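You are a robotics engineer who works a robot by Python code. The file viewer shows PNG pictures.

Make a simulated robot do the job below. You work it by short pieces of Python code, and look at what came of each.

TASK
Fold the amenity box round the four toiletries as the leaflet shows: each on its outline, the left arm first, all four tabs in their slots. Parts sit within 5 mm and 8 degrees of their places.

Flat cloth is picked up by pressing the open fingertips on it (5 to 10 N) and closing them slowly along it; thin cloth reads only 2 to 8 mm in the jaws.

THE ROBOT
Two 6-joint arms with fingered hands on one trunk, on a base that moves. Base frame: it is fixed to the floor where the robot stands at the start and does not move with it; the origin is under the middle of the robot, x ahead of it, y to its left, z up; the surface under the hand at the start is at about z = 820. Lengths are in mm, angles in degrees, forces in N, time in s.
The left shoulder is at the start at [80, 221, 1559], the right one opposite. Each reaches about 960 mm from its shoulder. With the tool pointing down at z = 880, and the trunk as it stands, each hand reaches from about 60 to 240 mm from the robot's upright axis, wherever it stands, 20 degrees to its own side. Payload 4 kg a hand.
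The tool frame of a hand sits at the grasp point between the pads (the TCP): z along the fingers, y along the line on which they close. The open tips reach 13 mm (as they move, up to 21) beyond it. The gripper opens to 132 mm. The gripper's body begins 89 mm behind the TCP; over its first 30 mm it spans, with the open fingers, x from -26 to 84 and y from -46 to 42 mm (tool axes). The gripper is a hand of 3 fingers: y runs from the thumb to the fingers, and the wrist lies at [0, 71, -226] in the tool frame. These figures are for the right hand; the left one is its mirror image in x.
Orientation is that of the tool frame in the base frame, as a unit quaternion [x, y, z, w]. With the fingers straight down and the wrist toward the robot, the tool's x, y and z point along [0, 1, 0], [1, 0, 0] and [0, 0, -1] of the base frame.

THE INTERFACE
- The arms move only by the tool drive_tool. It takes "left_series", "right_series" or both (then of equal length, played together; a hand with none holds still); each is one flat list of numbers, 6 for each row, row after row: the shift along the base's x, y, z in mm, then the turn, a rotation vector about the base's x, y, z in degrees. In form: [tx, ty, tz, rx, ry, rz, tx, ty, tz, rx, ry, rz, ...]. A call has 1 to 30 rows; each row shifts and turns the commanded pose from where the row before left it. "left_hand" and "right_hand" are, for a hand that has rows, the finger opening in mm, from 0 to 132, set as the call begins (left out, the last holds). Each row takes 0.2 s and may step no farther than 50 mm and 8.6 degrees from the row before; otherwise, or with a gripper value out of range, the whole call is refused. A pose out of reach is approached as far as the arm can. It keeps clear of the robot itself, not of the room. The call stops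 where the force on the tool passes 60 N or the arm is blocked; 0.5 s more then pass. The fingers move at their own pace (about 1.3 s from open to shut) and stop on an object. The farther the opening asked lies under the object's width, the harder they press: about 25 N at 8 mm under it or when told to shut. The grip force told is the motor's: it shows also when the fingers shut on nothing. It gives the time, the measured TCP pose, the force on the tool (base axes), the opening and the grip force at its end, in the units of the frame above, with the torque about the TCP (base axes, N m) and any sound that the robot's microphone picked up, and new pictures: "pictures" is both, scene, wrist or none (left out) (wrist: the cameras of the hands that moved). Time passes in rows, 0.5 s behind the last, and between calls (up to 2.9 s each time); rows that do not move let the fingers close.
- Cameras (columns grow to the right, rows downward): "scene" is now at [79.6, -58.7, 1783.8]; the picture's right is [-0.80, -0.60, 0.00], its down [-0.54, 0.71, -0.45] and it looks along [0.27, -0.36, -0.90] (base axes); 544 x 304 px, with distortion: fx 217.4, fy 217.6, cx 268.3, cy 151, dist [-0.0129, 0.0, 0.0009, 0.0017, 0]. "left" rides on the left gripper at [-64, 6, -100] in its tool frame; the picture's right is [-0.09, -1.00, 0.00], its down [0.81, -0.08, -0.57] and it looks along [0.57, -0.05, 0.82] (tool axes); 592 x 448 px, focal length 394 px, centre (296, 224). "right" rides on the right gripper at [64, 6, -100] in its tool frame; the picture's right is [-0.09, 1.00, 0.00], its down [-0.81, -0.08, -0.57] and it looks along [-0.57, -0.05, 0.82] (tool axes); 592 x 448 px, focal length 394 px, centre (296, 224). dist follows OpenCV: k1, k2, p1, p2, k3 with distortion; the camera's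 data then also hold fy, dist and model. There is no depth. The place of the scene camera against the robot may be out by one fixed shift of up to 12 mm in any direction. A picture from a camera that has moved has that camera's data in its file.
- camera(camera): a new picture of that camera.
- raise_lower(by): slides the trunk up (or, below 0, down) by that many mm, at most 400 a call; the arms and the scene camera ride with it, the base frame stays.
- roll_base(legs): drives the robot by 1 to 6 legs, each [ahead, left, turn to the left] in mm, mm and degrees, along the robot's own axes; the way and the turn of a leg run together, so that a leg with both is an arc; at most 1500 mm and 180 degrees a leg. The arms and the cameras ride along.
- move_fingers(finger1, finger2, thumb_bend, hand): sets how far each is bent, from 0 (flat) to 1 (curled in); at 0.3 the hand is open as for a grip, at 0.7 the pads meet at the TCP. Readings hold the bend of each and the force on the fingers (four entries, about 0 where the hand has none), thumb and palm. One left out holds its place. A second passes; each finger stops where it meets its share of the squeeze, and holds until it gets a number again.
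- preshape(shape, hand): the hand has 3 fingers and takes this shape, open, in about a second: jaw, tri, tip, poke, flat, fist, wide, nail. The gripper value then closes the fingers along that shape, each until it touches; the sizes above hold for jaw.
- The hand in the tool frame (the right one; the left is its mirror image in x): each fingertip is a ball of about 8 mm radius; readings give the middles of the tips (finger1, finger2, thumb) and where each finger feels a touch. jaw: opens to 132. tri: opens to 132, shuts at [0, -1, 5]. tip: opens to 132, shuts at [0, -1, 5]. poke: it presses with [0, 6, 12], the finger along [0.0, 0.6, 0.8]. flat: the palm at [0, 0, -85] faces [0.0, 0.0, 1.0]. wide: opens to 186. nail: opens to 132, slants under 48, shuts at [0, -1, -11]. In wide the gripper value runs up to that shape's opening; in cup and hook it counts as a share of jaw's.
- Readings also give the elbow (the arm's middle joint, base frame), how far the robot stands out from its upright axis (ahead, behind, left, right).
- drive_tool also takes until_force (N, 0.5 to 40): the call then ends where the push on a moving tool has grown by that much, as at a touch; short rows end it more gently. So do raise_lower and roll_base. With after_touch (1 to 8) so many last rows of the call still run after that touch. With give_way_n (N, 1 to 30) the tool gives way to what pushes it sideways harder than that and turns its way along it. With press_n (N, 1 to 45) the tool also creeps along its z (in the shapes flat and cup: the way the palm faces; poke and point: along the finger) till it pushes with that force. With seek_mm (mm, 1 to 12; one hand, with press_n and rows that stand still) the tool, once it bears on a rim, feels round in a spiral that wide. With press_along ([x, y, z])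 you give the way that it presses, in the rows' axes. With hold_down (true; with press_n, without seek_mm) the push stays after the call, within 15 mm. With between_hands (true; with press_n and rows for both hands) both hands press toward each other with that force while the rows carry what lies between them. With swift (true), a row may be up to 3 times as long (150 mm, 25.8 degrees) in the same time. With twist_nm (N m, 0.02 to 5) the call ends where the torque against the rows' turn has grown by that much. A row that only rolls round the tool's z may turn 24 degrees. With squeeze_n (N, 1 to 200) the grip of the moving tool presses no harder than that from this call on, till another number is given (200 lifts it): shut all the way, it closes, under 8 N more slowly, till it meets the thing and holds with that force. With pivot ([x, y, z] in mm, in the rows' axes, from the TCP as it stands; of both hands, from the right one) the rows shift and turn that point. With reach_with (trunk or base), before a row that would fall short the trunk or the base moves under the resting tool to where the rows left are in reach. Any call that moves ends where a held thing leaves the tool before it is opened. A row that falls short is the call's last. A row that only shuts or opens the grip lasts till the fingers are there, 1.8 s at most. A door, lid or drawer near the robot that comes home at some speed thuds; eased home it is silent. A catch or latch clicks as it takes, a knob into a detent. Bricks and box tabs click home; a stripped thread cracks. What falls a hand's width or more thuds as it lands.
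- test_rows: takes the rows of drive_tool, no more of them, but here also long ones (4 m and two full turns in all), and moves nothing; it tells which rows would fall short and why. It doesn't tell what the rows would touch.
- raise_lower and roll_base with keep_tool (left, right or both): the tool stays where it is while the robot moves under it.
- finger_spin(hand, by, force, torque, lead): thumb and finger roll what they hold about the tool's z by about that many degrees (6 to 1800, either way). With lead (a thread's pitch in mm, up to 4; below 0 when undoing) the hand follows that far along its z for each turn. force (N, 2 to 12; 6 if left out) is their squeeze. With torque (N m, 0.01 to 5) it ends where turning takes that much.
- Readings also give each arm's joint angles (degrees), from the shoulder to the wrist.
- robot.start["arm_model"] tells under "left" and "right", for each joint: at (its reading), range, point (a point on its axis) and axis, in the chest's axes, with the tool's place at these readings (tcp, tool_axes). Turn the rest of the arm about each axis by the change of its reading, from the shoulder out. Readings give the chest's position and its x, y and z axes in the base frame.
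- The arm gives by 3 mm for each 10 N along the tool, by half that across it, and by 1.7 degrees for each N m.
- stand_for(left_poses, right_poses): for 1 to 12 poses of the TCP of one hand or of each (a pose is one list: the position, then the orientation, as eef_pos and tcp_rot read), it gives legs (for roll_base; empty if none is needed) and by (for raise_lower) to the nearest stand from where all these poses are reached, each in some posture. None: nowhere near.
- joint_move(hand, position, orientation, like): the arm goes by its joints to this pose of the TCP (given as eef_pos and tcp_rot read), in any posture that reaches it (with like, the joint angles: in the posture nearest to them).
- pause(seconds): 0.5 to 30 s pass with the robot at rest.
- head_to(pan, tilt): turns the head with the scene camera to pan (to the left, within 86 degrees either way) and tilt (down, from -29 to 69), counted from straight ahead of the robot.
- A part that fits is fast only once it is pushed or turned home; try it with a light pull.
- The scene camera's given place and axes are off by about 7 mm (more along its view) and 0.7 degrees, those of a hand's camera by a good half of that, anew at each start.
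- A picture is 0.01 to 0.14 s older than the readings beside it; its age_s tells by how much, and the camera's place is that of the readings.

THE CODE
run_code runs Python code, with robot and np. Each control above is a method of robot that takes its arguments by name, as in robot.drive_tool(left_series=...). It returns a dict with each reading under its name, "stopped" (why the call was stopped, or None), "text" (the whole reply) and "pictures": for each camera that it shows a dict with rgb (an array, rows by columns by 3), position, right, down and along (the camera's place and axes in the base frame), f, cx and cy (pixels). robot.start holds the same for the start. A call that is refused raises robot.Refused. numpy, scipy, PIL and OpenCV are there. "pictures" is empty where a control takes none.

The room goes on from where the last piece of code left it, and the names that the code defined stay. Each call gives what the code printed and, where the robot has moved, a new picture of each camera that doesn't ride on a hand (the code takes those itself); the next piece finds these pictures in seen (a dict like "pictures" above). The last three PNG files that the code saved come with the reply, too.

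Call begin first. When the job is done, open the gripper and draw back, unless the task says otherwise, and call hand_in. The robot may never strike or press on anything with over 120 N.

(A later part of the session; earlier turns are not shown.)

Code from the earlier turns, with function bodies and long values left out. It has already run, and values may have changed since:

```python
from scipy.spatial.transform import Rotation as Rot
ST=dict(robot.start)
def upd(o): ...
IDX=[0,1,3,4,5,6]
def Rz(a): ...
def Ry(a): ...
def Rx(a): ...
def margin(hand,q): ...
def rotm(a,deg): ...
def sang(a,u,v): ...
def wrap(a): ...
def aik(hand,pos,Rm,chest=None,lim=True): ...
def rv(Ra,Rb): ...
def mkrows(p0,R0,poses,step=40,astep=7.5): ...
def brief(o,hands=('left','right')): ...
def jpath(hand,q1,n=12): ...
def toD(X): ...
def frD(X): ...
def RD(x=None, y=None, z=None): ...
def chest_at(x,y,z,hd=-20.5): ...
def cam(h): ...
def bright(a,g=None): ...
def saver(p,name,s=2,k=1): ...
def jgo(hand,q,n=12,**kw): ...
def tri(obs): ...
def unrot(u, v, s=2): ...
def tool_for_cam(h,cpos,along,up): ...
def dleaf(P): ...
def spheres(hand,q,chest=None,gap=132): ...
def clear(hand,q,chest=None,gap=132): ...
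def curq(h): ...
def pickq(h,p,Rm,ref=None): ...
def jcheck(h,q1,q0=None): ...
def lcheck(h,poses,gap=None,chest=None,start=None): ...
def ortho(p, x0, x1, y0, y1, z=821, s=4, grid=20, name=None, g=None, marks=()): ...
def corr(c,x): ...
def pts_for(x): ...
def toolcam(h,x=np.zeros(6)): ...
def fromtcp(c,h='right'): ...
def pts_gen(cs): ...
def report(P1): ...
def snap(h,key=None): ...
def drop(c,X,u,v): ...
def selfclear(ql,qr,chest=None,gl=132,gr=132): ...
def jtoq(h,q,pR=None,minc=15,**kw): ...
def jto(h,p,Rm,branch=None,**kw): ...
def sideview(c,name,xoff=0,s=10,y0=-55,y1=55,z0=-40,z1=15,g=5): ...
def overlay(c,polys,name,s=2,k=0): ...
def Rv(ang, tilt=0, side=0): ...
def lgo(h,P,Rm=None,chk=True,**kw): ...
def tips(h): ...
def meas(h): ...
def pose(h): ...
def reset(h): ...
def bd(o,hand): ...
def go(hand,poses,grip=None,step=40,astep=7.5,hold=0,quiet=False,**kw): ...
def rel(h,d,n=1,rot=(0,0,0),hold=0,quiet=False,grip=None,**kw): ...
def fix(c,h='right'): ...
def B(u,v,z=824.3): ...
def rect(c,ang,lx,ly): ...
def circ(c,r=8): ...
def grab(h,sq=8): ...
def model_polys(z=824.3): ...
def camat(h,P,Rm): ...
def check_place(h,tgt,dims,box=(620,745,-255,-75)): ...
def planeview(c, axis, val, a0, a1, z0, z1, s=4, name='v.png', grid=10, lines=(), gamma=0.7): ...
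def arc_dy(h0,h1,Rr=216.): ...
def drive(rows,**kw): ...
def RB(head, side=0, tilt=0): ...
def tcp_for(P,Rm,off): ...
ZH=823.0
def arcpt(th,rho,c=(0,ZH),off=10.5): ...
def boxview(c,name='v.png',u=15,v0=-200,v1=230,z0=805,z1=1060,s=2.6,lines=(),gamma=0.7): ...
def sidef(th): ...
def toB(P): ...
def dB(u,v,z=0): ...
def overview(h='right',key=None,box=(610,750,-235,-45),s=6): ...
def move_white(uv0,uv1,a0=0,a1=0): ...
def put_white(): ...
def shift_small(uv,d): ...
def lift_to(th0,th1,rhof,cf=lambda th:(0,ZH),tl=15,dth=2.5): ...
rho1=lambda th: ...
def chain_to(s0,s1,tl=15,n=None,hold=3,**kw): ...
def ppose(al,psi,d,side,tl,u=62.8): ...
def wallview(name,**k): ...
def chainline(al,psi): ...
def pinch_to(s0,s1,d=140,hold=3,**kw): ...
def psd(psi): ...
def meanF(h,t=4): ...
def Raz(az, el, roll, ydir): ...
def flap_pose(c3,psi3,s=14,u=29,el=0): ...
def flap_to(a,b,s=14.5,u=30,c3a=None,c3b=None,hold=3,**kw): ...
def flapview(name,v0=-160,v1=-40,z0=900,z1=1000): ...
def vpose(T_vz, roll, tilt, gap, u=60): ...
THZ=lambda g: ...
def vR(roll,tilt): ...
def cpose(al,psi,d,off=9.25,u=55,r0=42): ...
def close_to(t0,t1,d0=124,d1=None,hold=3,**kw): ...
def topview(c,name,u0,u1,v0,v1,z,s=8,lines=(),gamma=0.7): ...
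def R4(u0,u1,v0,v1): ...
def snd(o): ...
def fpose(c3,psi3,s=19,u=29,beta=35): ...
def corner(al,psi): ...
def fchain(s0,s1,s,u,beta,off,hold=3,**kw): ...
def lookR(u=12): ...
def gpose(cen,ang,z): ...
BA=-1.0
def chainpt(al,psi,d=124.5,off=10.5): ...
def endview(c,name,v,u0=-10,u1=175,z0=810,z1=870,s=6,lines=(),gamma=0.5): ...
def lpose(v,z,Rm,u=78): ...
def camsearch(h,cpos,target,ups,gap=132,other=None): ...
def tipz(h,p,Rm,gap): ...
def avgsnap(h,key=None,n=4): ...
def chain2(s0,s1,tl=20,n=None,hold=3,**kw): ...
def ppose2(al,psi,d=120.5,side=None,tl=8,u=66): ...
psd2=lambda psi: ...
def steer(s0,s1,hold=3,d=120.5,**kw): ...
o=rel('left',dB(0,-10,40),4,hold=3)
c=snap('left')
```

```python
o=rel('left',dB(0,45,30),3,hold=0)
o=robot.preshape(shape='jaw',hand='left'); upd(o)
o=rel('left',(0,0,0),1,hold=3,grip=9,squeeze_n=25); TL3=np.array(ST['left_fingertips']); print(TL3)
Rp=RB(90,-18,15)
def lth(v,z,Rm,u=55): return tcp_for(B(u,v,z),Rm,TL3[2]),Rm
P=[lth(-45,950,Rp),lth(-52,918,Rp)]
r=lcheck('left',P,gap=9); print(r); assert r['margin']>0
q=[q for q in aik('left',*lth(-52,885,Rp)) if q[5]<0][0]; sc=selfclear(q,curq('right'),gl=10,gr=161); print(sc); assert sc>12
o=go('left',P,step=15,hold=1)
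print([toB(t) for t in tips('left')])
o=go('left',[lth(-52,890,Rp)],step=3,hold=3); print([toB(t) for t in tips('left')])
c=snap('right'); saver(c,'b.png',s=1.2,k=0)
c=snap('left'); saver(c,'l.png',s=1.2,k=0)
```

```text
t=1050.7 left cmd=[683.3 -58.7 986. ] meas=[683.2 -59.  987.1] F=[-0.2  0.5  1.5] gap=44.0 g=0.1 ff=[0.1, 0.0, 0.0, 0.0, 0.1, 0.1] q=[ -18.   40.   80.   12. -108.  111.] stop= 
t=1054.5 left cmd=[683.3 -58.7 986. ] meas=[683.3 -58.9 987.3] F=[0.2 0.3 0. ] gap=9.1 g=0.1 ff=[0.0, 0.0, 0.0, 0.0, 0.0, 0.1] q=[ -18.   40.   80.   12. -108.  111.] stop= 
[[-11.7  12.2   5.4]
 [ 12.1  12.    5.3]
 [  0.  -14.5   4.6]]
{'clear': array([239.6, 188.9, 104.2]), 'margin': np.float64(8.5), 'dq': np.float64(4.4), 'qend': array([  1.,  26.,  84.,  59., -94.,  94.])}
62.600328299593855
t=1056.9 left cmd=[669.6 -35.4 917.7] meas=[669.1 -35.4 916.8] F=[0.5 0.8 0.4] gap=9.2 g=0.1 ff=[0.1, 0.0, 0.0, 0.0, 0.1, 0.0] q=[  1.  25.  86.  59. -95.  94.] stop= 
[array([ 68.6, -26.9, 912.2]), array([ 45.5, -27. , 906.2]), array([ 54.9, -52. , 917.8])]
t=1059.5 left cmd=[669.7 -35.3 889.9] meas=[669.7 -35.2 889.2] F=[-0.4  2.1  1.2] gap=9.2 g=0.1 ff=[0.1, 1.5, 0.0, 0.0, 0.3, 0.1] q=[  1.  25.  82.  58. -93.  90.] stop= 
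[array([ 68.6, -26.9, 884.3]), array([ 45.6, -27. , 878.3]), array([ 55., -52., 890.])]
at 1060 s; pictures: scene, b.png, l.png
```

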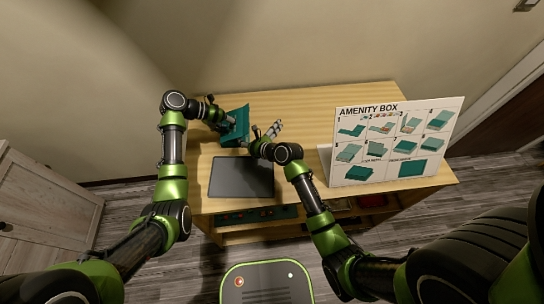

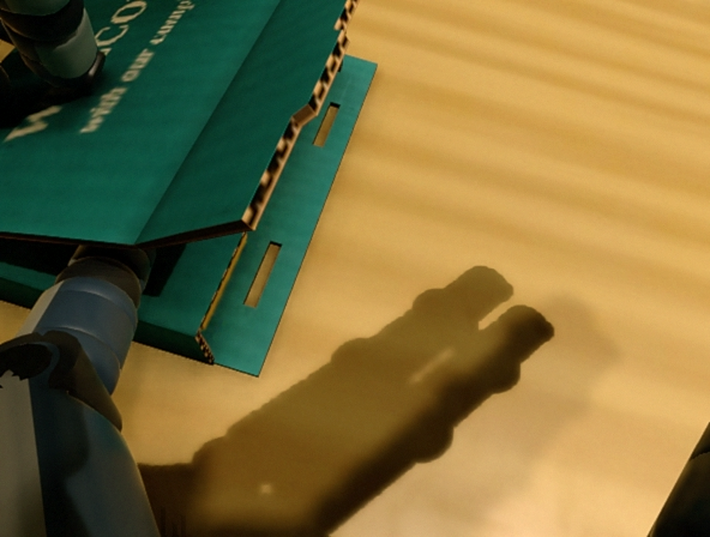

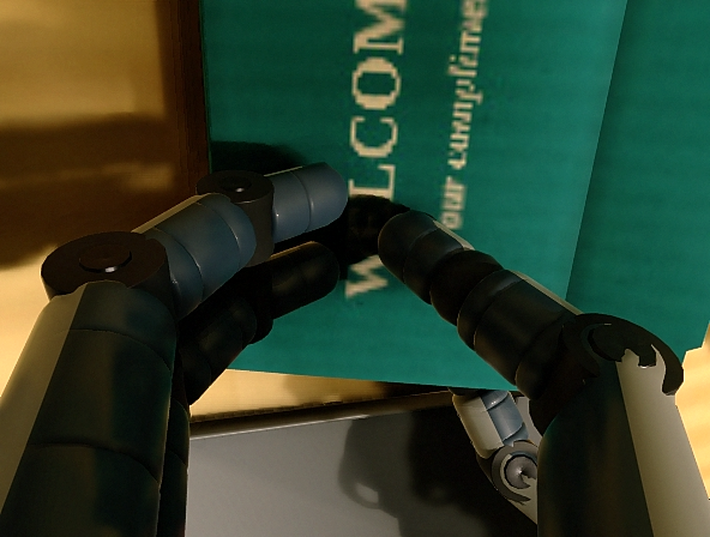

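```python
o=rel('left',(0,0,4),2,hold=1)
reset('right')
o=rel('right',(0,0,9),5,hold=2)
for i in range(4):
    if o['right_finger forces'][4]<0.6: break
    o=rel('right',(0,0,2.5),1,hold=2)
reset('right'); print(toB(tips('right')[2]))
o=rel('right',dB(-6,0,2),2,hold=0)
o=rel('right',dB(-34,0,4),5,hold=3); reset('right')
c=snap('right'); saver(c,'b.png',s=1.2,k=0)
```

```text
t=1061.4 left cmd=[669.9 -35.3 894. ] meas=[671.  -34.8 894.6] F=[-0.1  0.7  1. ] gap=9.9 g=0.1 ff=[0.0, 0.0, 0.1, 0.0, 0.8, 0.2] q=[  1.  25.  82.  58. -93.  91.] stop= 
t=1063.1 right cmd=[ 642.8 -138.   888.2] meas=[ 643.1 -138.2  880.5] F=[-0.4  0.4 13.1] gap=158.6 g=5.9 ff=[0.0, 0.1, 0.0, 0.1, 13.0, 0.0] q=[-17.   1. 102.  39. -55.  53.] stop= 
t=1063.8 right cmd=[ 642.8 -138.   890.7] meas=[ 642.8 -138.2  881.8] F=[2.3 1.5 7.3] gap=159.1 g=4.0 ff=[0.0, 0.1, 0.0, 0.0, 8.5, 0.0] q=[-18.   1. 102.  38. -55.  54.] stop= 
t=1064.4 right cmd=[ 642.8 -138.   893.2] meas=[ 642.8 -138.5  883.3] F=[0.9 2.6 5.1] gap=159.5 g=3.1 ff=[0.1, 0.0, 0.1, 0.1, 5.2, 0.1] q=[-18.   1. 102.  38. -55.  54.] stop= 
t=1065.1 right cmd=[ 642.8 -138.   895.7] meas=[ 640.8 -139.3  883.1] F=[2.  0.7 2.8] gap=159.2 g=1.2 ff=[0.0, 0.0, 0.0, 0.1, 2.5, 0.0] q=[-18.   1. 103.  37. -56.  55.] stop= 
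!! tracking error right [ -1.5  -2.5 -12.8] [-2.9  1.7 -0.1]
t=1065.8 right cmd=[ 641.3 -140.5  885.4] meas=[ 641.3 -140.5  885.4] F=[ 0.  -0.9  0.9] gap=159.1 g=0.2 ff=[0.0, 0.0, 0.0, 0.0, 0.0, 0.0] q=[-18.   1. 103.  36. -56.  55.] stop= 
[ 16.  -78.5 865.2]
t=1066.7 right cmd=[ 635.2 -139.4  887.3] meas=[ 635.2 -138.5  887.2] F=[-0.3 -0.9  0.4] gap=159.1 g=0.2 ff=[0.0, 0.0, 0.0, 0.0, 0.0, 0.1] q=[-18.  -0. 104.  36. -57.  56.] stop= 
t=1069.0 right cmd=[ 601.3 -138.5  891.2] meas=[ 601.3 -137.7  891.1] F=[-0.1 -1.4  0.1] gap=159.1 g=0.1 ff=[0.0, 0.0, 0.1, 0.0, 0.0, 0.0] q=[-20.  -5. 110.  34. -56.  58.] stop=
at 1069 s; pictures: scene, b.png
```

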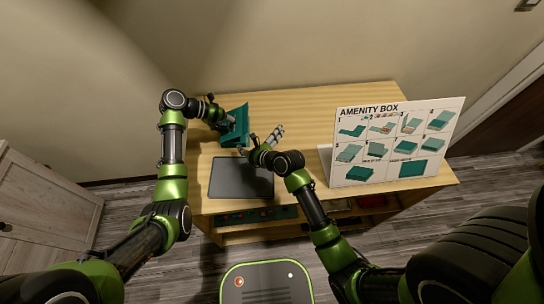

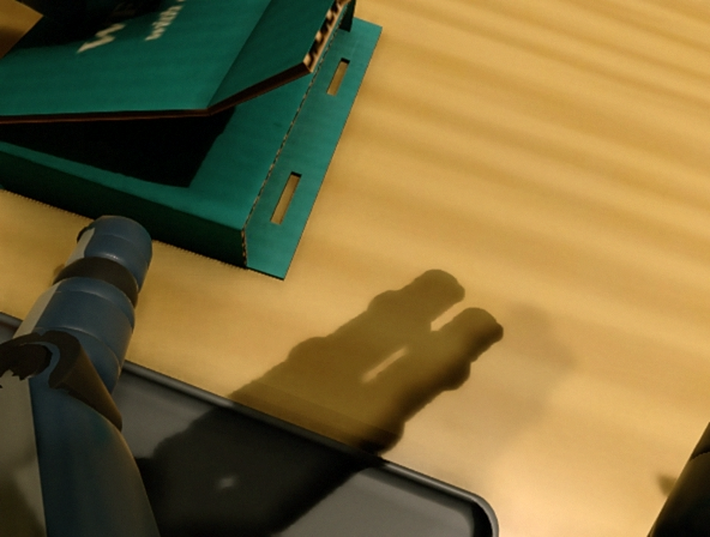

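```python
def pathself(h,poses,gl,gr):
    p0,R0=pose(h); q=curq(h); m=1e9
    for r in mkrows(p0,R0,poses,15,4):
        p0=p0+r[:3]; R0=Rot.from_rotvec(np.radians(r[3:])).as_matrix()@R0
        q=min(aik(h,p0,R0,None,lim=False),key=lambda x:np.abs(wrap(x-q)).sum())
        m=min(m,selfclear(*((q,curq('right')) if h=='left' else (curq('left'),q)),gl=gl,gr=gr))
    return m
o=rel('right',dB(-45,-15,45),2,hold=0)
o=robot.preshape(shape='jaw',hand='right'); upd(o)
o=rel('right',(0,0,0),1,hold=2,grip=36,squeeze_n=25)
pw=(frD(B(-55,-125,935)),vR(45,45)); pw2=(frD(B(-45,-85,880)),vR(45,35))
r=lcheck('right',[pw,pw2],gap=36); sc=pathself('right',[pw,pw2],10,36); print(r,sc); assert r['margin']>0 and r['clear'].min()>15 and sc>15
o=go('right',[pw,pw2],hold=4)
c=snap('right'); saver(c,'a.png',s=1.5,k=2); print(toB(toD(c['position'])),ST['right_fingertips'])
boxview(c,'b.png',u=2.5,v0=-150,v1=20,z0=812,z1=930,s=6,gamma=0.5)
```

```text
t=1070.0 right cmd=[ 555.7 -152.7  936.1] meas=[ 555.4 -153.4  936.1] F=[ 0.6 -1.2 -0.4] gap=159.1 g=0.0 ff=[0.0, 0.0, 0.0, 0.0, 0.0, 0.0] q=[-20. -10. 123.  31. -63.  63.] stop= 
t=1073.1 right cmd=[ 555.7 -152.7  936.1] meas=[ 555.3 -153.4  936. ] F=[ 0.1  0.8 -0.6] gap=35.8 g=0.1 ff=[0.0, 0.0, 0.0, 0.0, 0.0, 0.0] q=[-20. -11. 123.  31. -63.  63.] stop= 
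{'clear': array([136.9, 378.7,  48.8]), 'margin': np.float64(21.9), 'dq': np.float64(3.6), 'qend': array([-28.,   4., 108., -13., -89., -39.])} 75.90303990832166
t=1077.7 right cmd=[569.2 -81.7 879.2] meas=[570.  -81.5 877.5] F=[ 0.7  0.6 -0.9] gap=35.7 g=0.1 ff=[0.0, 0.0, 0.0, 0.0, 0.1, 0.0] q=[-29.   3. 108. -13. -89. -38.] stop= 
[-153.5 -115.3  912.5] [[11.7, 25.2, 5.6], [-12.5, 24.9, 4.9], [-0.7, -26.3, 4.4]]
at 1078 s; pictures: scene, a.png, b.png
```

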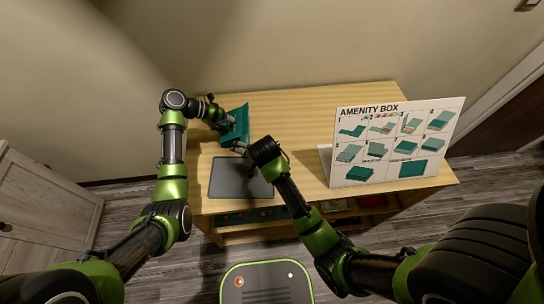

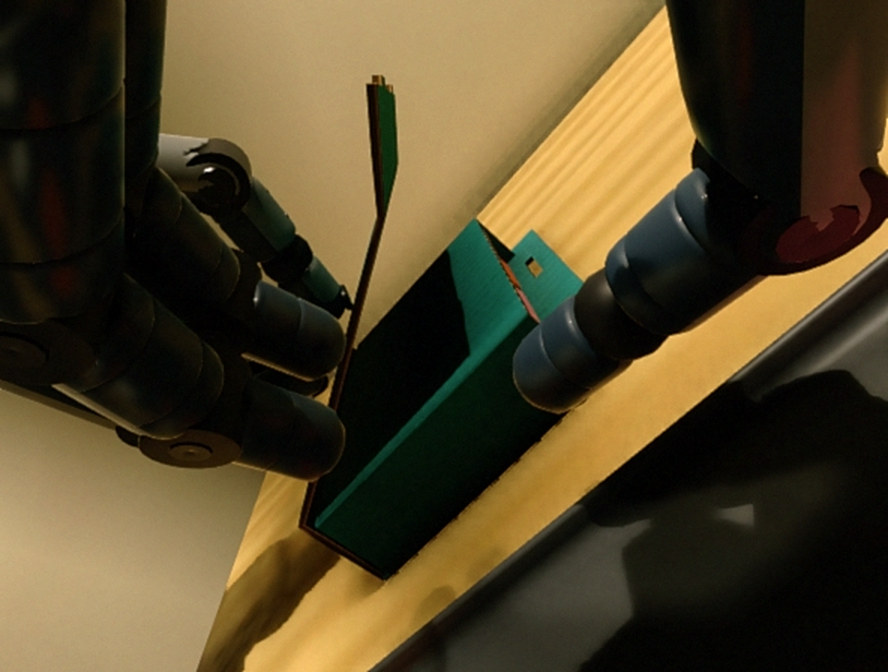

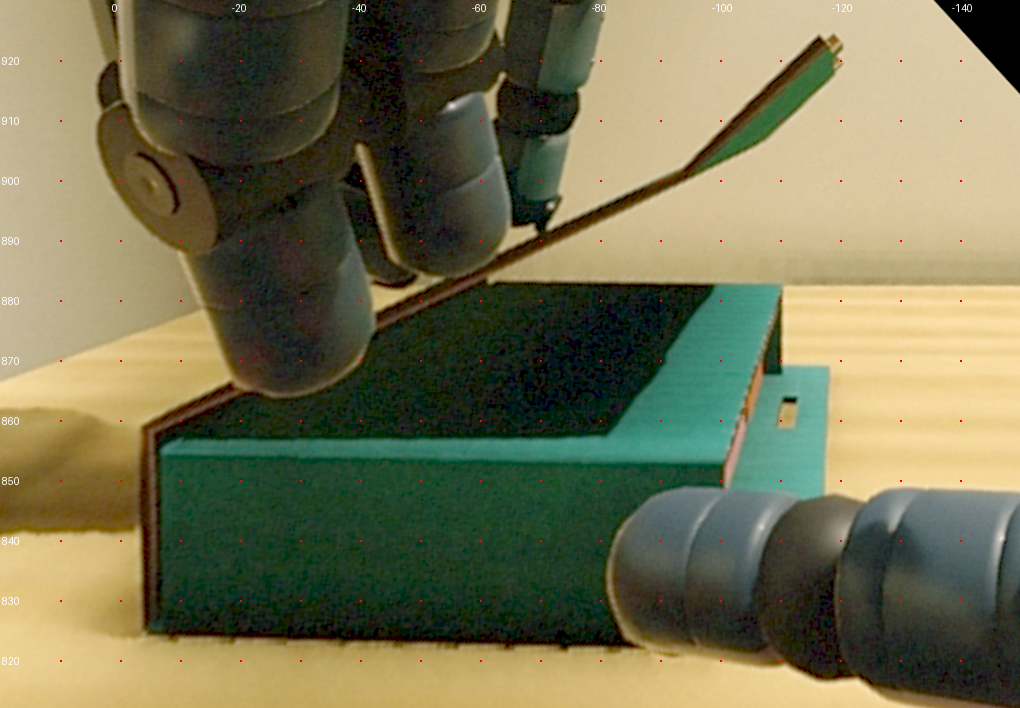

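```python
o=rel('left',(0,0,-20),10,hold=3,until_force=8); print([toB(t) for t in tips('left')],o.get('left_touch'))
c=snap('right'); saver(c,'a.png',s=1.5,k=2)
boxview(c,'b.png',u=7,v0=-150,v1=20,z0=812,z1=900,s=6,gamma=0.5)
```

```text
t=1081.0 left cmd=[669.9 -35.3 874. ] meas=[671.  -36.1 876.8] F=[-0.3 -2.7  7.1] gap=7.9 g=0.2 ff=[0.1, 8.1, 0.1, 0.0, 0.1, 0.0] q=[  1.  24.  80.  59. -92.  89.] stop= 
[array([ 68.8, -26.8, 868.4]), array([ 45.5, -28.4, 864.6]), array([ 54.7, -51.2, 875. ])] [None, [16.1, 8.1, 13.3], None]
at 1081 s; pictures: scene, a.png, b.png
```

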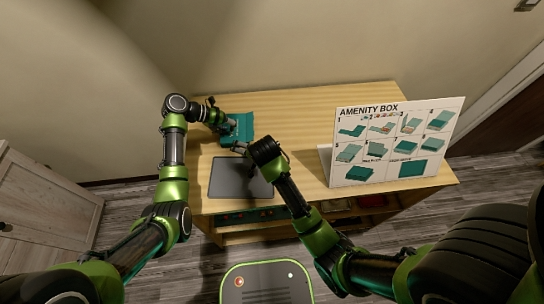

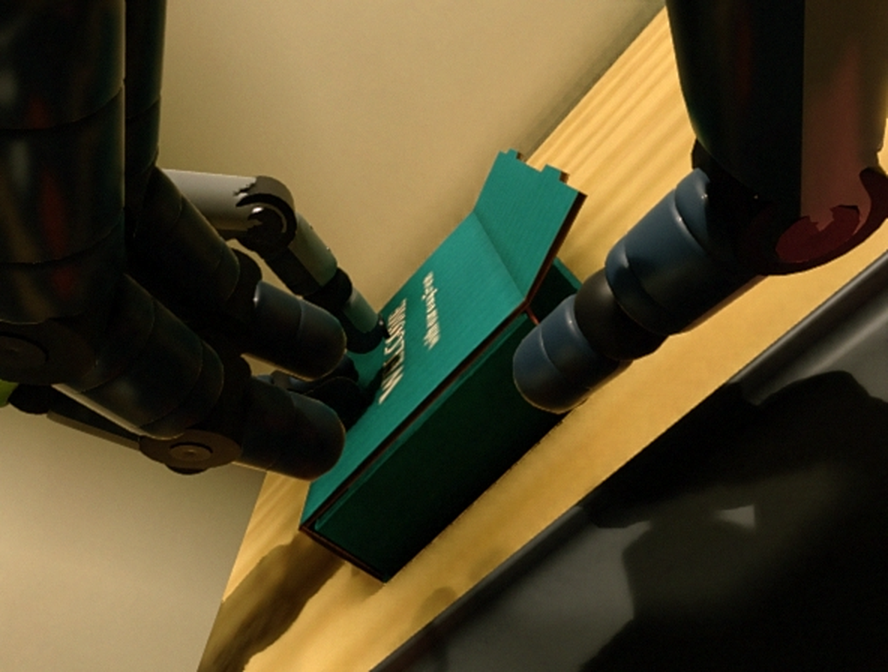

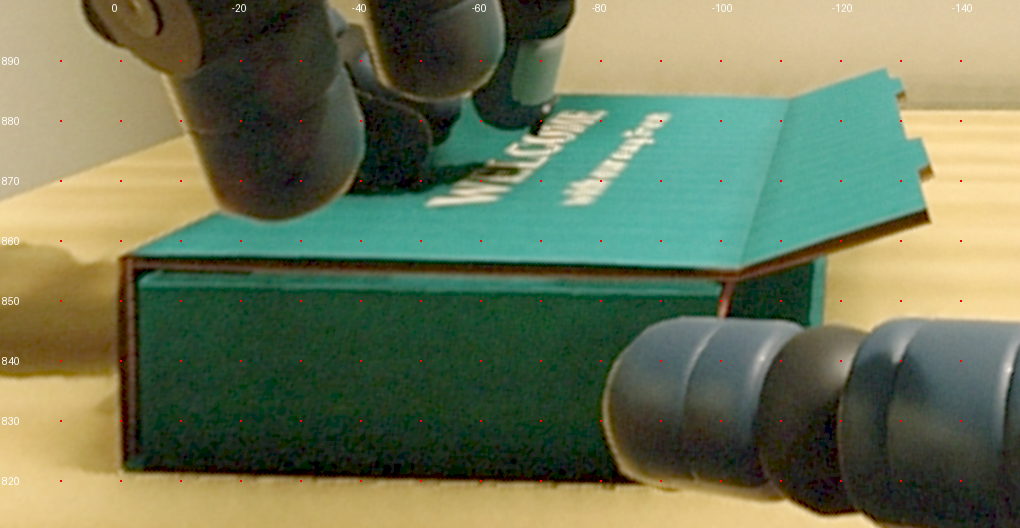

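```python
o=rel('left',(0,0,22),5,hold=1)
o=rel('left',(0,0,0),1,hold=3,grip=13); TL3=np.array(ST['left_fingertips']); print(TL3)
Rc=RB(90,-45,10)
print([np.round(Rz(-BA)@toD(Rc@(TL3[i]-TL3[2])),1) for i in(0,1)])
P=[lth(0,895,Rc,u=58),lth(-7.5,875,Rc,u=58)]
r=lcheck('left',P,gap=13); print(r); assert r['margin']>0
o=go('left',P,step=8,astep=4,hold=3); print([toB(t) for t in tips('left')])
o=rel('right',dB(0,-25,25),2,hold=3)
c=snap('right'); saver(c,'a.png',s=1.5,k=2)
boxview(c,'b.png',u=7,v0=-150,v1=40,z0=812,z1=910,s=5.5,gamma=0.5)
c=snap('left'); saver(c,'l.png',s=1.5,k=0)
```

```text
t=1083.5 left cmd=[669.8 -35.2 895.6] meas=[669.2 -34.5 893.4] F=[-0.4  0.2 -0.3] gap=7.7 g=0.1 ff=[0.0, 0.1, 0.0, 0.0, 0.0, 0.0] q=[  1.  24.  83.  59. -93.  91.] stop= 
t=1084.6 left cmd=[669.8 -35.2 895.6] meas=[669.  -34.5 893.5] F=[-0.4  0.3  0.7] gap=11.0 g=0.0 ff=[0.0, 0.0, 0.0, 0.0, 0.0, 0.0] q=[  1.  24.  83.  59. -93.  91.] stop= 
[[-12.9  14.5   5.2]
 [ 12.3  14.5   5.8]
 [ -0.1 -15.9   4. ]]
[array([ 16.5,  20.6, -19.8]), array([ -8.3,  20.2, -24.6])]
{'clear': array([325.9, 185.1,  31.1]), 'margin': np.float64(12.3), 'dq': np.float64(6.2), 'qend': array([  12.,   35.,   48.,   83., -102.,   72.])}
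t=1087.3 left cmd=[674.9   8.2 866.6] meas=[675.7   9.7 866.3] F=[ 0.8  0.2 -0.3] gap=11.0 g=0.1 ff=[0.1, 0.1, 0.0, 0.0, 0.0, 0.0] q=[  12.   34.   50.   84. -102.   73.] stop= 
[array([ 74.6,  13.4, 855.2]), array([ 49.9,  13. , 850.4]), array([ 58.1,  -7.3, 874.9])]
t=1088.4 right cmd=[ 568.8 -106.8  903.9] meas=[ 568.9 -107.2  903.1] F=[-0.3  0.1 -0.7] gap=35.7 g=0.0 ff=[0.0, 0.0, 0.1, 0.1, 0.1, 0.0] q=[-25.   2. 114. -12. -93. -42.] stop=
at 1088 s; pictures: scene, a.png, b.png, l.png
```

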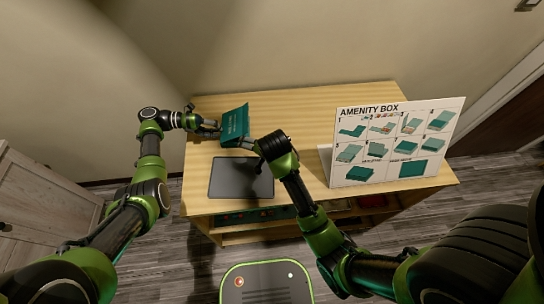

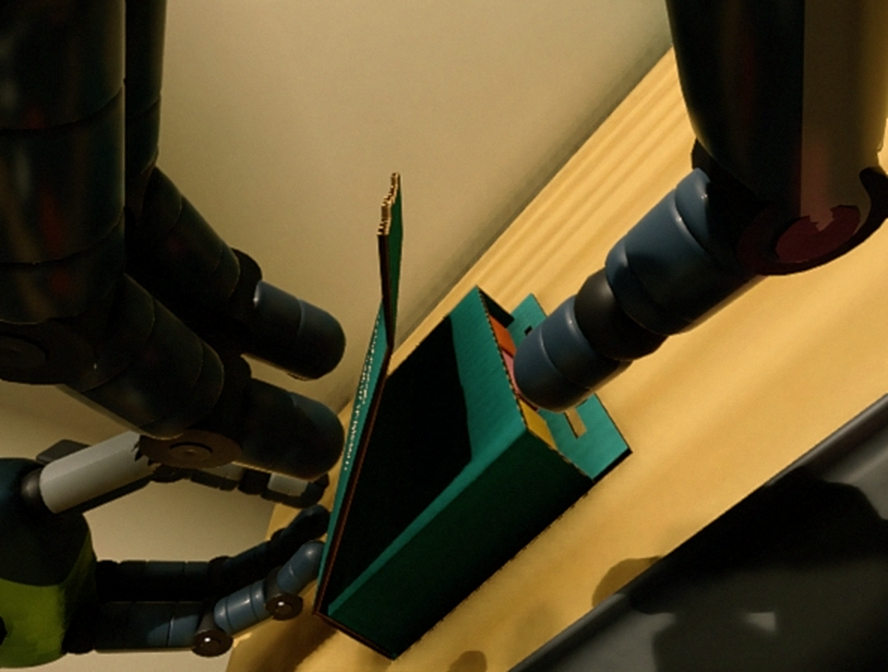

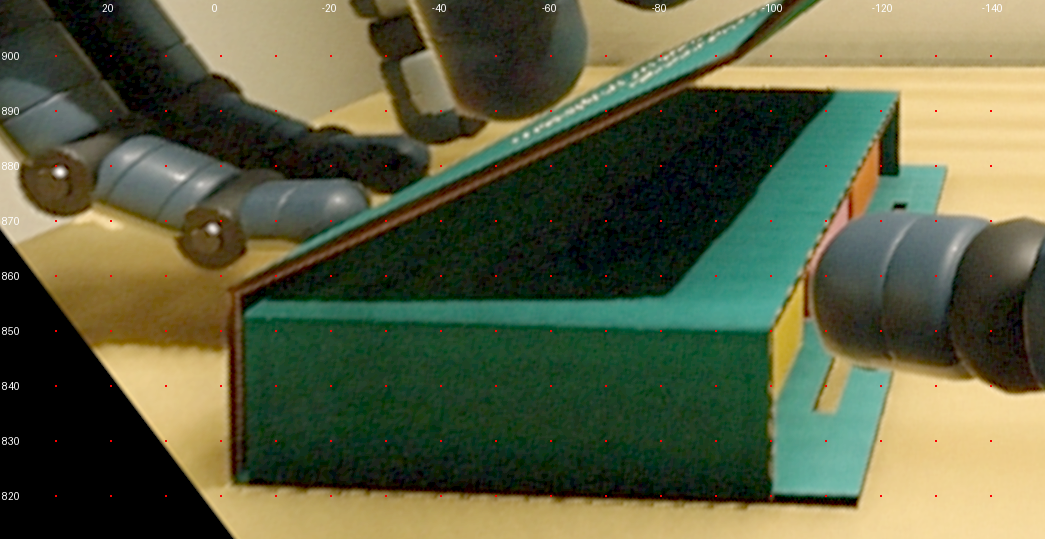

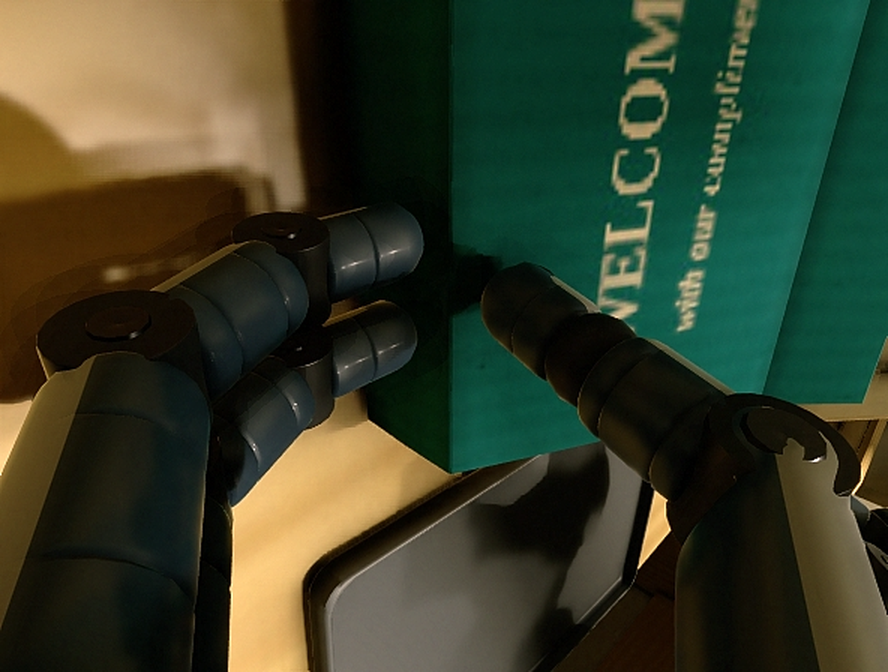

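```python
o=rel('left',dB(0,-2,0),1,hold=0)
o=rel('left',(0,0,-14),10,hold=3,until_force=12); print([toB(t) for t in tips('left')],o.get('left_touch'))
c=snap('right'); boxview(c,'b.png',u=7,v0=-150,v1=40,z0=812,z1=910,s=5.5,gamma=0.5)
```

```text
t=1089.0 left cmd=[675.    6.2 866.5] meas=[675.8   6.1 865.5] F=[ 0.4  0.8 -0.1] gap=11.0 g=0.0 ff=[0.1, 0.1, 0.0, 0.1, 0.0, 0.0] q=[  12.   34.   50.   84. -102.   73.] stop= 
t=1092.5 left cmd=[675.    6.2 852.5] meas=[676.5   5.1 857.2] F=[-0.4 -3.7  6.7] gap=11.7 g=0.1 ff=[0.0, 0.1, 0.1, 0.0, 8.1, 0.1] q=[  12.   35.   47.   83. -101.   70.] stop= 
[array([ 74.7,  11.4, 841. ]), array([ 50. ,  11. , 836.2]), array([ 59. ,  -9.8, 860.1])] [None, None, [4.0, -15.3, 12.8]]
at 1093 s; pictures: scene, b.png
```

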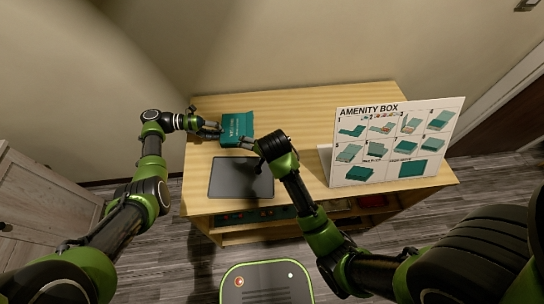

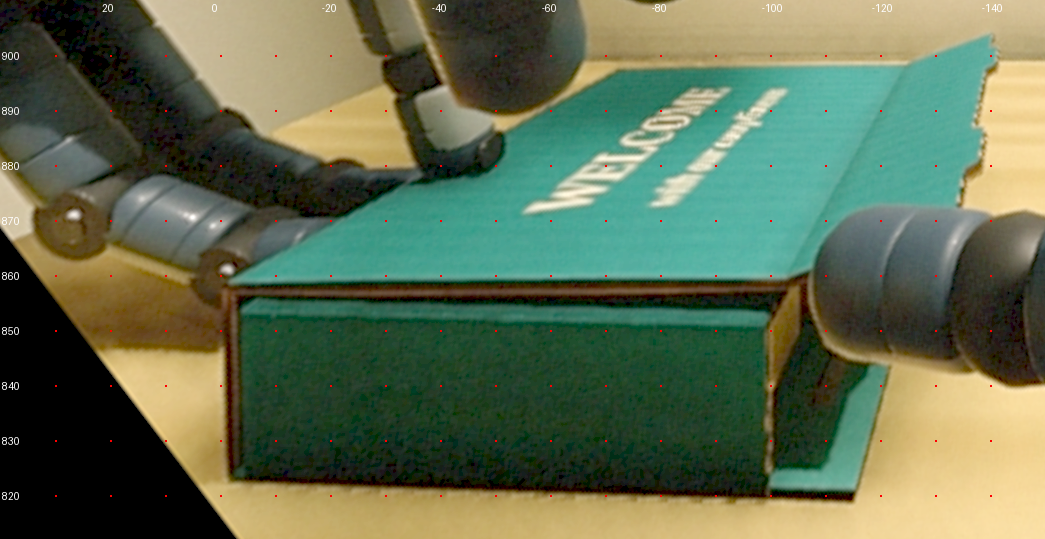

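```python
for i in range(4):
    o=rel('left',dB(0,-1.2,-0.6),1,hold=3)
    if o['left_finger forces'][0]+o['left_finger forces'][1]>0.6 or toD(o['left_mean force'])[1]>0.5: break
print(o.get('left_touch'))
TT=np.array(ST['right_fingertips'])
def rth(v,z,roll,u=58,tilt=40):
    Rm=vR(roll,tilt); return tcp_for(B(u,v,z),Rm,TT[2]),Rm
for roll in(20,35,48):
    Rm=vR(roll,40); print(roll,np.round(Rz(-BA)@toD(Rm@(TT[0]-TT[2])),1))
c3r=np.array([-102.5,857.3])
def fl(psi3,b=23,c=None,off=9.25):
    c=c3r if c is None else c; return arcpt(psi3,b,c,off)
P=[rth(-140,905,30,u=-20),rth(-128,893,22)]
r=lcheck('right',P,gap=36); print(r,pathself('right',P,12,36))
P2=[rth(*fl(a),np.interp(a,[165,270],[22,48])) for a in(165,200,235,270)]
for x in P2:
    q=[q for q in aik('right',*x) if q[5]<0][0]; print(np.round(q[IDX]),np.round(clear('right',q,None,36)),round(margin('right',q)),round(selfclear(curq('left'),q,gl=12,gr=36)))
```

```text
t=1093.4 left cmd=[675.    5.  851.9] meas=[674.3   4.3 856. ] F=[ 0.7 -1.6  8.9] gap=12.5 g=0.0 ff=[0.1, 0.0, 0.1, 0.0, 9.2, 0.0] q=[  12.   35.   47.   83. -101.   70.] stop= 
t=1094.3 left cmd=[675.    3.8 851.3] meas=[674.4   4.3 855.9] F=[-1.5 -0.2 11. ] gap=12.6 g=0.0 ff=[0.1, 0.1, 0.1, 0.0, 11.4, 0.1] q=[  12.   35.   46.   84. -101.   70.] stop= 
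t=1095.2 left cmd=[674.9   2.6 850.7] meas=[674.5   4.7 856.2] F=[-1.8  2.1 13.4] gap=10.7 g=0.1 ff=[0.0, 0.1, 0.1, 0.0, 14.0, 0.0] q=[  12.   35.   46.   84. -101.   70.] stop= 
[None, None, [3.9, -14.7, 13.7]]
20 [-8.7 51.4  9.3]
35 [-8.7 47.3 22.3]
48 [-8.7 41.1 32.3]
{'clear': array([151.7, 282.2,  79.5]), 'margin': np.float64(16.2), 'dq': np.float64(4.4), 'qend': array([-30.,  20.,  91., -35., -94., -46.])} 71.77057497596653
[-30.  20.  88. -35. -92. -44.] [187. 282.  69.] 23 61
[-27.  17.  90. -27. -87. -42.] [165. 283.  52.] 28 73
[-24.  15.  91. -19. -81. -40.] [146. 283.  34.] 34 78
[-22.  13.  90. -11. -76. -39.] [132. 283.  21.] 39 77
at 1095 s; pictures: scene
```

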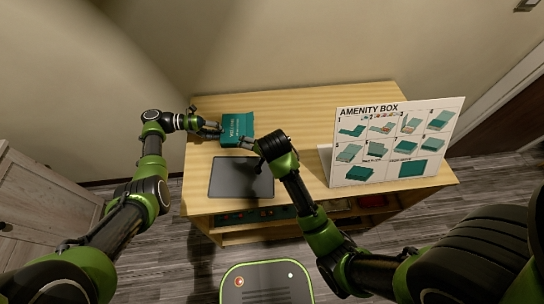

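```python
o=go('right',P,step=20,hold=0)
rollf=lambda a: np.interp(a,[165,270],[22,48])
def sweep(a0,a1,b=22,c0=None,c1=None,hold=3,**kw):
    c0=c3r if c0 is None else np.array(c0); c1=c0 if c1 is None else np.array(c1)
    n=max(1,int(max(abs(a1-a0)/3,np.linalg.norm(c1-c0)/1.2)))
    P=[rth(*fl(a0+(a1-a0)*t,b,c0+(c1-c0)*t),rollf(a0+(a1-a0)*t)) for t in np.linspace(0,1,n+1)[1:]]
    o=go('right',P,hold=hold,quiet=True,**kw)
    print(a1,'R',np.round(toD(o['right_mean force']),1),o['right_finger forces'],'L',np.round(toD(o['left_force']),1),o['left_finger forces'],snd(o)); return o
o=go('right',[rth(*fl(155,22),22)],step=6,hold=1)
for a0,a1 in[(155,180),(180,200),(200,218),(218,235)]:
    o=sweep(a0,a1)
    if o['right_finger forces'][4]>14: break
c=snap('right'); saver(c,'a.png',s=1.5,k=2); print(toB(toD(c['position'])))
SL2=[[(-99.9,823.3),(-99.9,820.7),(-104.9,820.7),(-104.9,823.3),(-113.7,823.3),(-113.7,820.7)]]
boxview(c,'b.png',u=5,v0=-140,v1=-75,z0=815,z1=875,s=11,gamma=0.5,lines=SL2)
```

```text
t=1098.0 right cmd=[ 668.  -103.1  905.6] meas=[ 667.5 -102.3  905.8] F=[ 0.7  0.8 -0.1] gap=36.3 g=0.0 ff=[0.1, 0.0, 0.0, 0.0, 0.1, 0.0] q=[-30.  20.  92. -35. -95. -46.] stop= 
t=1099.3 right cmd=[668.5 -93.6 887.5] meas=[669.5 -92.9 887.1] F=[-0.4  0.4  0.1] gap=36.3 g=0.0 ff=[0.0, 0.0, 0.0, 0.0, 0.0, 0.0] q=[-31.  20.  89. -36. -92. -44.] stop= 
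180 R [-1.   2.7  6.5] [0.0, 0.1, 0.0, 0.1, 7.0, 0.0] L [-0.   0.3 12.8] [0.0, 0.0, 0.1, 0.0, 12.4, 0.1] []
200 R [-0.8 -2.1  7.6] [0.0, 0.0, 0.0, 0.1, 7.9, 0.1] L [-0.5  1.1 12.8] [0.0, 0.0, 0.1, 0.0, 13.0, 0.0] []
218 R [-2.  -3.6  9.6] [0.0, 0.1, 0.0, 0.0, 9.7, 0.0] L [ 1.3  1.9 10.8] [0.0, 0.1, 0.0, 0.1, 11.7, 0.0] []
235 R [-1.  -4.6  5.7] [0.0, 0.0, 0.1, 0.0, 6.6, 0.0] L [-0.5  1.8 11.9] [0.1, 0.0, 0.1, 0.0, 11.8, 0.0] []
[ -57.1 -127.6  893.9]
at 1109 s; pictures: scene, a.png, b.png
```

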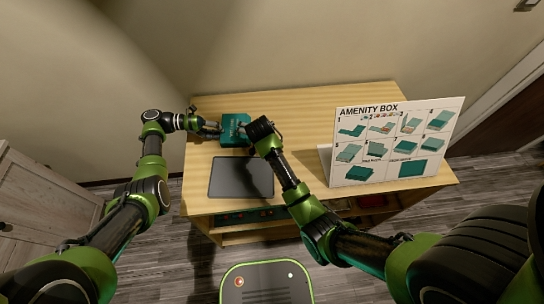

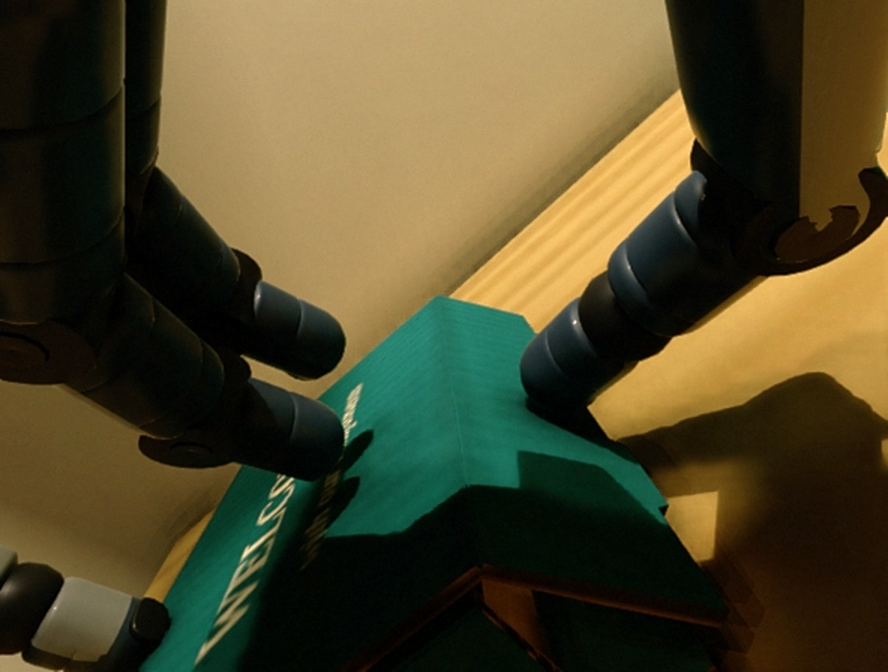

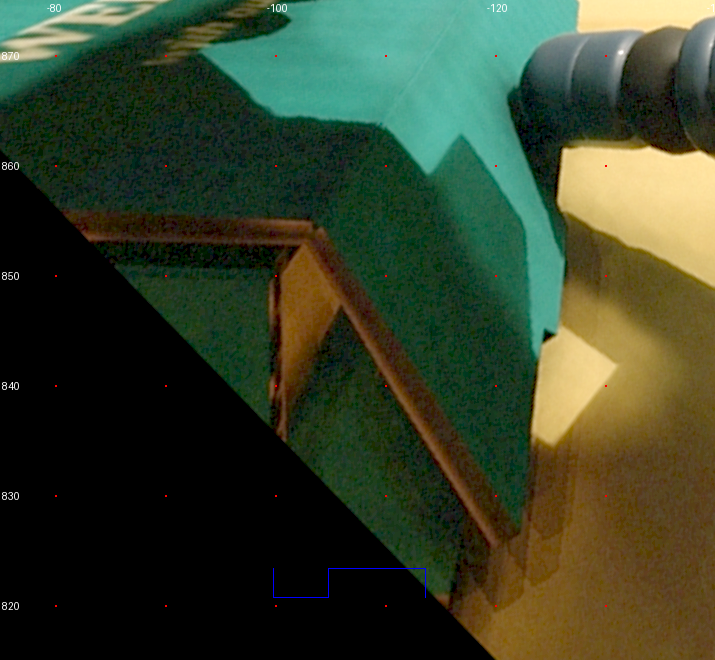

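```python
c3r=np.array([-103.3,856.3])
o=sweep(235,205)
o=rel('right',dB(0,-12,6),2,hold=0)
o=rel('right',(0,0,0),1,hold=3,grip=56); TT=np.array(ST['right_fingertips']); print(TT, np.round(Rz(-BA)@toD(vR(47,40)@(TT[0]-TT[2])),1))
P=[rth(-152,858,47,u=66)]
r=lcheck('right',P,gap=56); print(r,pathself('right',P,12,56)); assert r['margin']>0
o=go('right',P,step=8,astep=4,hold=4)
def lookF(v0=-160,v1=-85,z0=815,z1=880):
    c=snap('right'); boxview(c,'b.png',u=5,v0=v0,v1=v1,z0=z0,z1=z1,s=10,gamma=0.5); return c
c=lookF(); saver(c,'a.png',s=1.5,k=2); print(toB(toD(c['position'])),[toB(t) for t in tips('right')], ST['left_finger forces'])
```

```text
205 R [-0.2 -0.4  1.1] [0.1, 0.0, 0.0, 0.0, 0.8, 0.0] L [-0.6  1.6 11.7] [0.1, 0.1, 0.0, 0.0, 12.2, 0.1] []
t=1112.8 right cmd=[ 668.1 -117.2  877.8] meas=[ 668.6 -118.1  877.9] F=[-0.5 -0.1  0.5] gap=35.2 g=0.2 ff=[0.0, 0.0, 0.0, 0.0, 0.0, 0.1] q=[-25.  16.  93. -25. -87. -43.] stop= 
t=1114.6 right cmd=[ 668.1 -117.2  877.8] meas=[ 668.5 -118.3  878.1] F=[-0.8  0.5  0. ] gap=55.6 g=0.0 ff=[0.0, 0.0, 0.0, 0.1, 0.0, 0.1] q=[-25.  16.  94. -25. -87. -43.] stop= 
[[ 12.2  36.    5.9]
 [-11.9  36.2   5. ]
 [  0.1 -36.4   4.4]] [-8.3 55.9 46.9]
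{'clear': array([110.4, 275.5,  48.1]), 'margin': np.float64(29.6), 'dq': np.float64(3.9), 'qend': array([-18.,  14.,  95., -10., -81., -43.])} 86.5746580416604
t=1116.2 right cmd=[ 676.4 -128.2  886.9] meas=[ 676.9 -127.4  886.4] F=[ 0.1 -0.5 -0.5] gap=55.5 g=0.1 ff=[0.0, 0.0, 0.0, 0.1, 0.1, 0.0] q=[-18.  13.  96. -10. -81. -43.] stop= 
[ -49.6 -154.3  912.6] [array([ 57.8, -96. , 904.8]), array([  75.7, -107.7,  916. ]), array([  66.1, -151.9,  857.9])] [0.0, 0.0, 0.0, 0.1, 12.8, 0.0]
at 1116 s; pictures: scene, b.png, a.png
```

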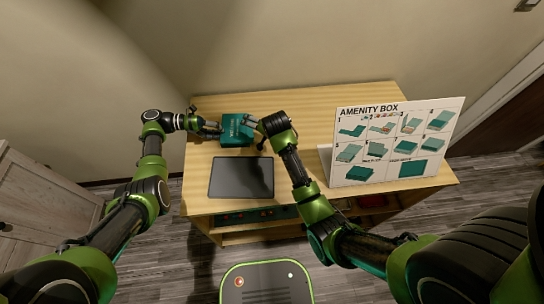

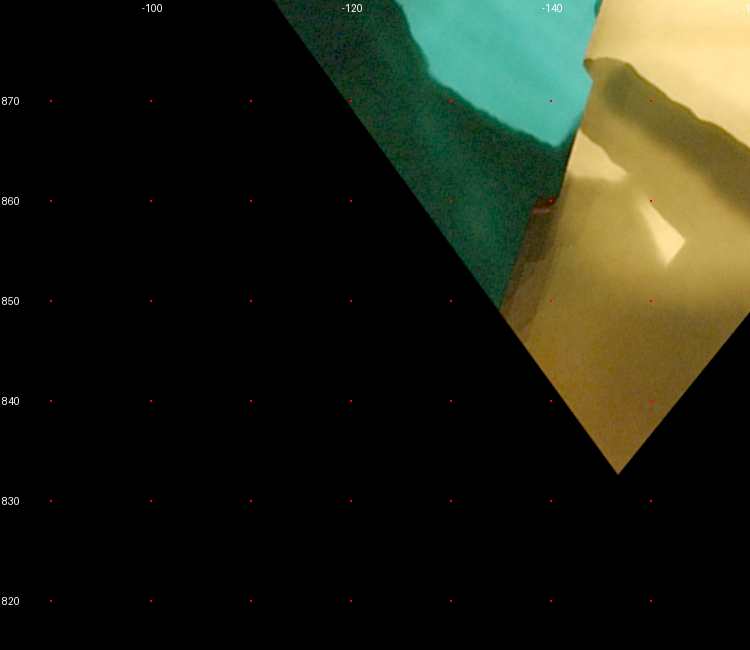

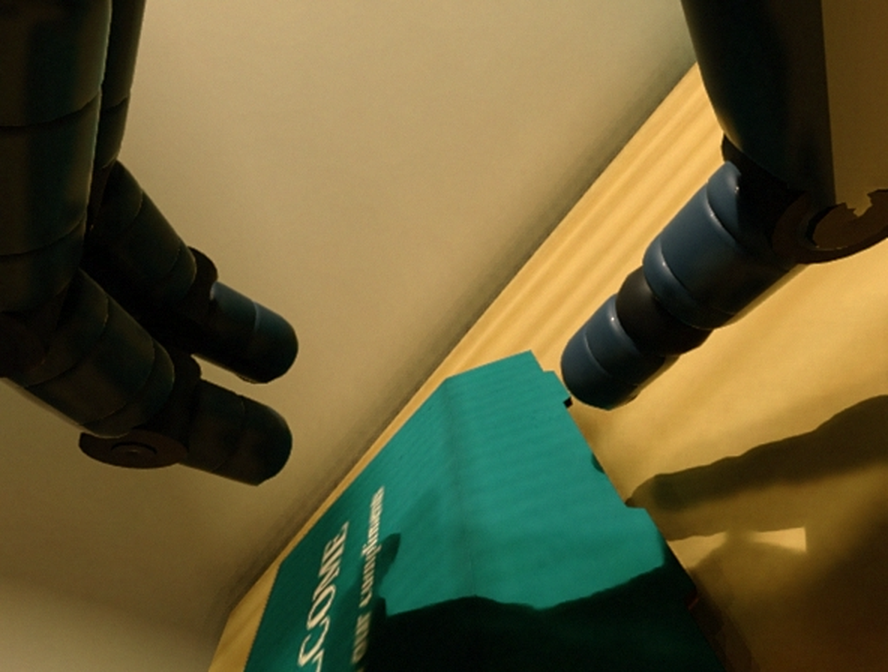

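```python
b0=list(ST['left_bend']); print(b0,ST['left_fingertips'])
for i in range(1,6):
    o=robot.move_fingers(finger1=b0[0]+0.008*i,finger2=b0[1]+0.008*i,hand='left'); upd(o)
    print(i,o['left_bend'],o['left_finger forces'],toD(o['left_force']),o['left_fingertips'])
    if max(o['left_finger forces'][:2])>0.5: break
c=snap('left'); saver(c,'l.png',s=1.5,k=0)
```

```text
[0.66, 0.66, 0.66] [[-12.9, 14.5, 5.2], [12.3, 14.5, 5.8], [-0.4, -16.7, 3.8]]
1 [0.66, 0.66, 0.66] [0.0, 0.0, 0.1, 0.0, 12.7, 0.0] [-0.1  1.7 12.2] [[-12.9, 14.5, 5.2], [12.3, 14.5, 5.8], [-0.4, -16.7, 3.8]]
2 [0.67, 0.67, 0.66] [0.0, 0.0, 0.1, 0.0, 12.7, 0.1] [-1.1  1.5 11.9] [[-12.6, 12.8, 5.2], [12.2, 12.6, 7.2], [-0.4, -16.7, 3.8]]
3 [0.68, 0.68, 0.66] [0.1, 0.0, 0.1, 0.0, 12.8, 0.1] [-0.2  0.7 13.2] [[-12.0, 11.0, 5.5], [12.0, 10.2, 6.1], [-0.4, -16.7, 3.8]]
4 [0.69, 0.69, 0.66] [0.0, 0.2, 0.1, 0.0, 12.8, 0.0] [-1.   0.8 12.9] [[-11.2, 9.0, 5.0], [12.3, 10.3, 5.9], [-0.4, -16.7, 3.8]]
5 [0.7, 0.7, 0.66] [0.0, 3.1, 0.0, 0.0, 13.4, 0.1] [-0.1  2.3 11.1] [[-12.5, 7.9, 4.5], [12.5, 8.7, 5.3], [0.3, -16.1, 4.9]]
at 1121 s; pictures: scene, l.png
```

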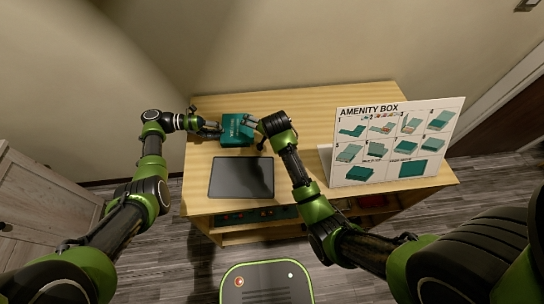

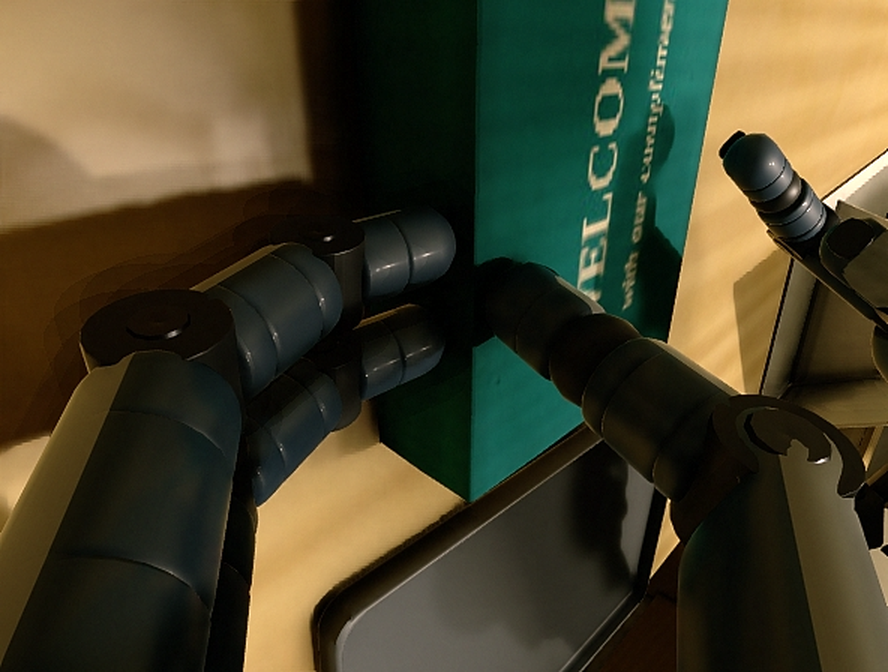

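```python
o=robot.move_fingers(finger1=b0[0]+0.048,hand='left'); upd(o); print(o['left_finger forces'],toD(o['left_force']))
o=rel('left',(0,0,1.5),1,hold=2)
def thto(v,z,roll=47,u=67,step=1.5,hold=3,**kw):
    o=go('right',[rth(v,z,roll,u=u)],step=step,hold=hold,quiet=True,**kw)
    print((v,z),'R',np.round(toD(o['right_mean force'] if 'right_mean force' in o else o['right_force']),1),o['right_finger forces'],'touch',o.get('right_touch'),'L',np.round(toD(o['left_force']),1),o['left_finger forces'],snd(o)); return o
o=thto(-147,841.8,step=5,hold=1)
o=thto(-140.5,841.2,step=1)
c=lookF(); saver(c,'a.png',s=1.5,k=2)
```

```text
[0.2, 2.0, 0.0, 0.0, 11.3, 0.1] [-0.9  2.  11.9]
t=1122.5 left cmd=[674.9   2.6 852.2] meas=[676.1   5.  855.6] F=[0.9 1.3 9.7] gap=11.8 g=6.0 ff=[0.2, 2.2, 0.0, 0.0, 8.7, 0.1] q=[  12.   35.   47.   83. -101.   70.] stop= 
(-147, 841.8) R [0.1 0.1 0.4] [0.0, 0.0, 0.0, 0.0, 0.0, 0.0] touch None L [ 1.1 -0.3  9.2] [0.1, 1.9, 0.0, 0.0, 8.9, 0.0] []
(-140.5, 841.2) R [ 0.5 -1.   0.3] [0.0, 0.1, 0.0, 0.0, 1.0, 0.1] touch [None, None, [3.9, -31.4, 8.3]] L [-1.   0.9 10.4] [0.2, 2.0, 0.0, 0.0, 8.9, 0.0] []
at 1126 s; pictures: scene, b.png, a.png
```

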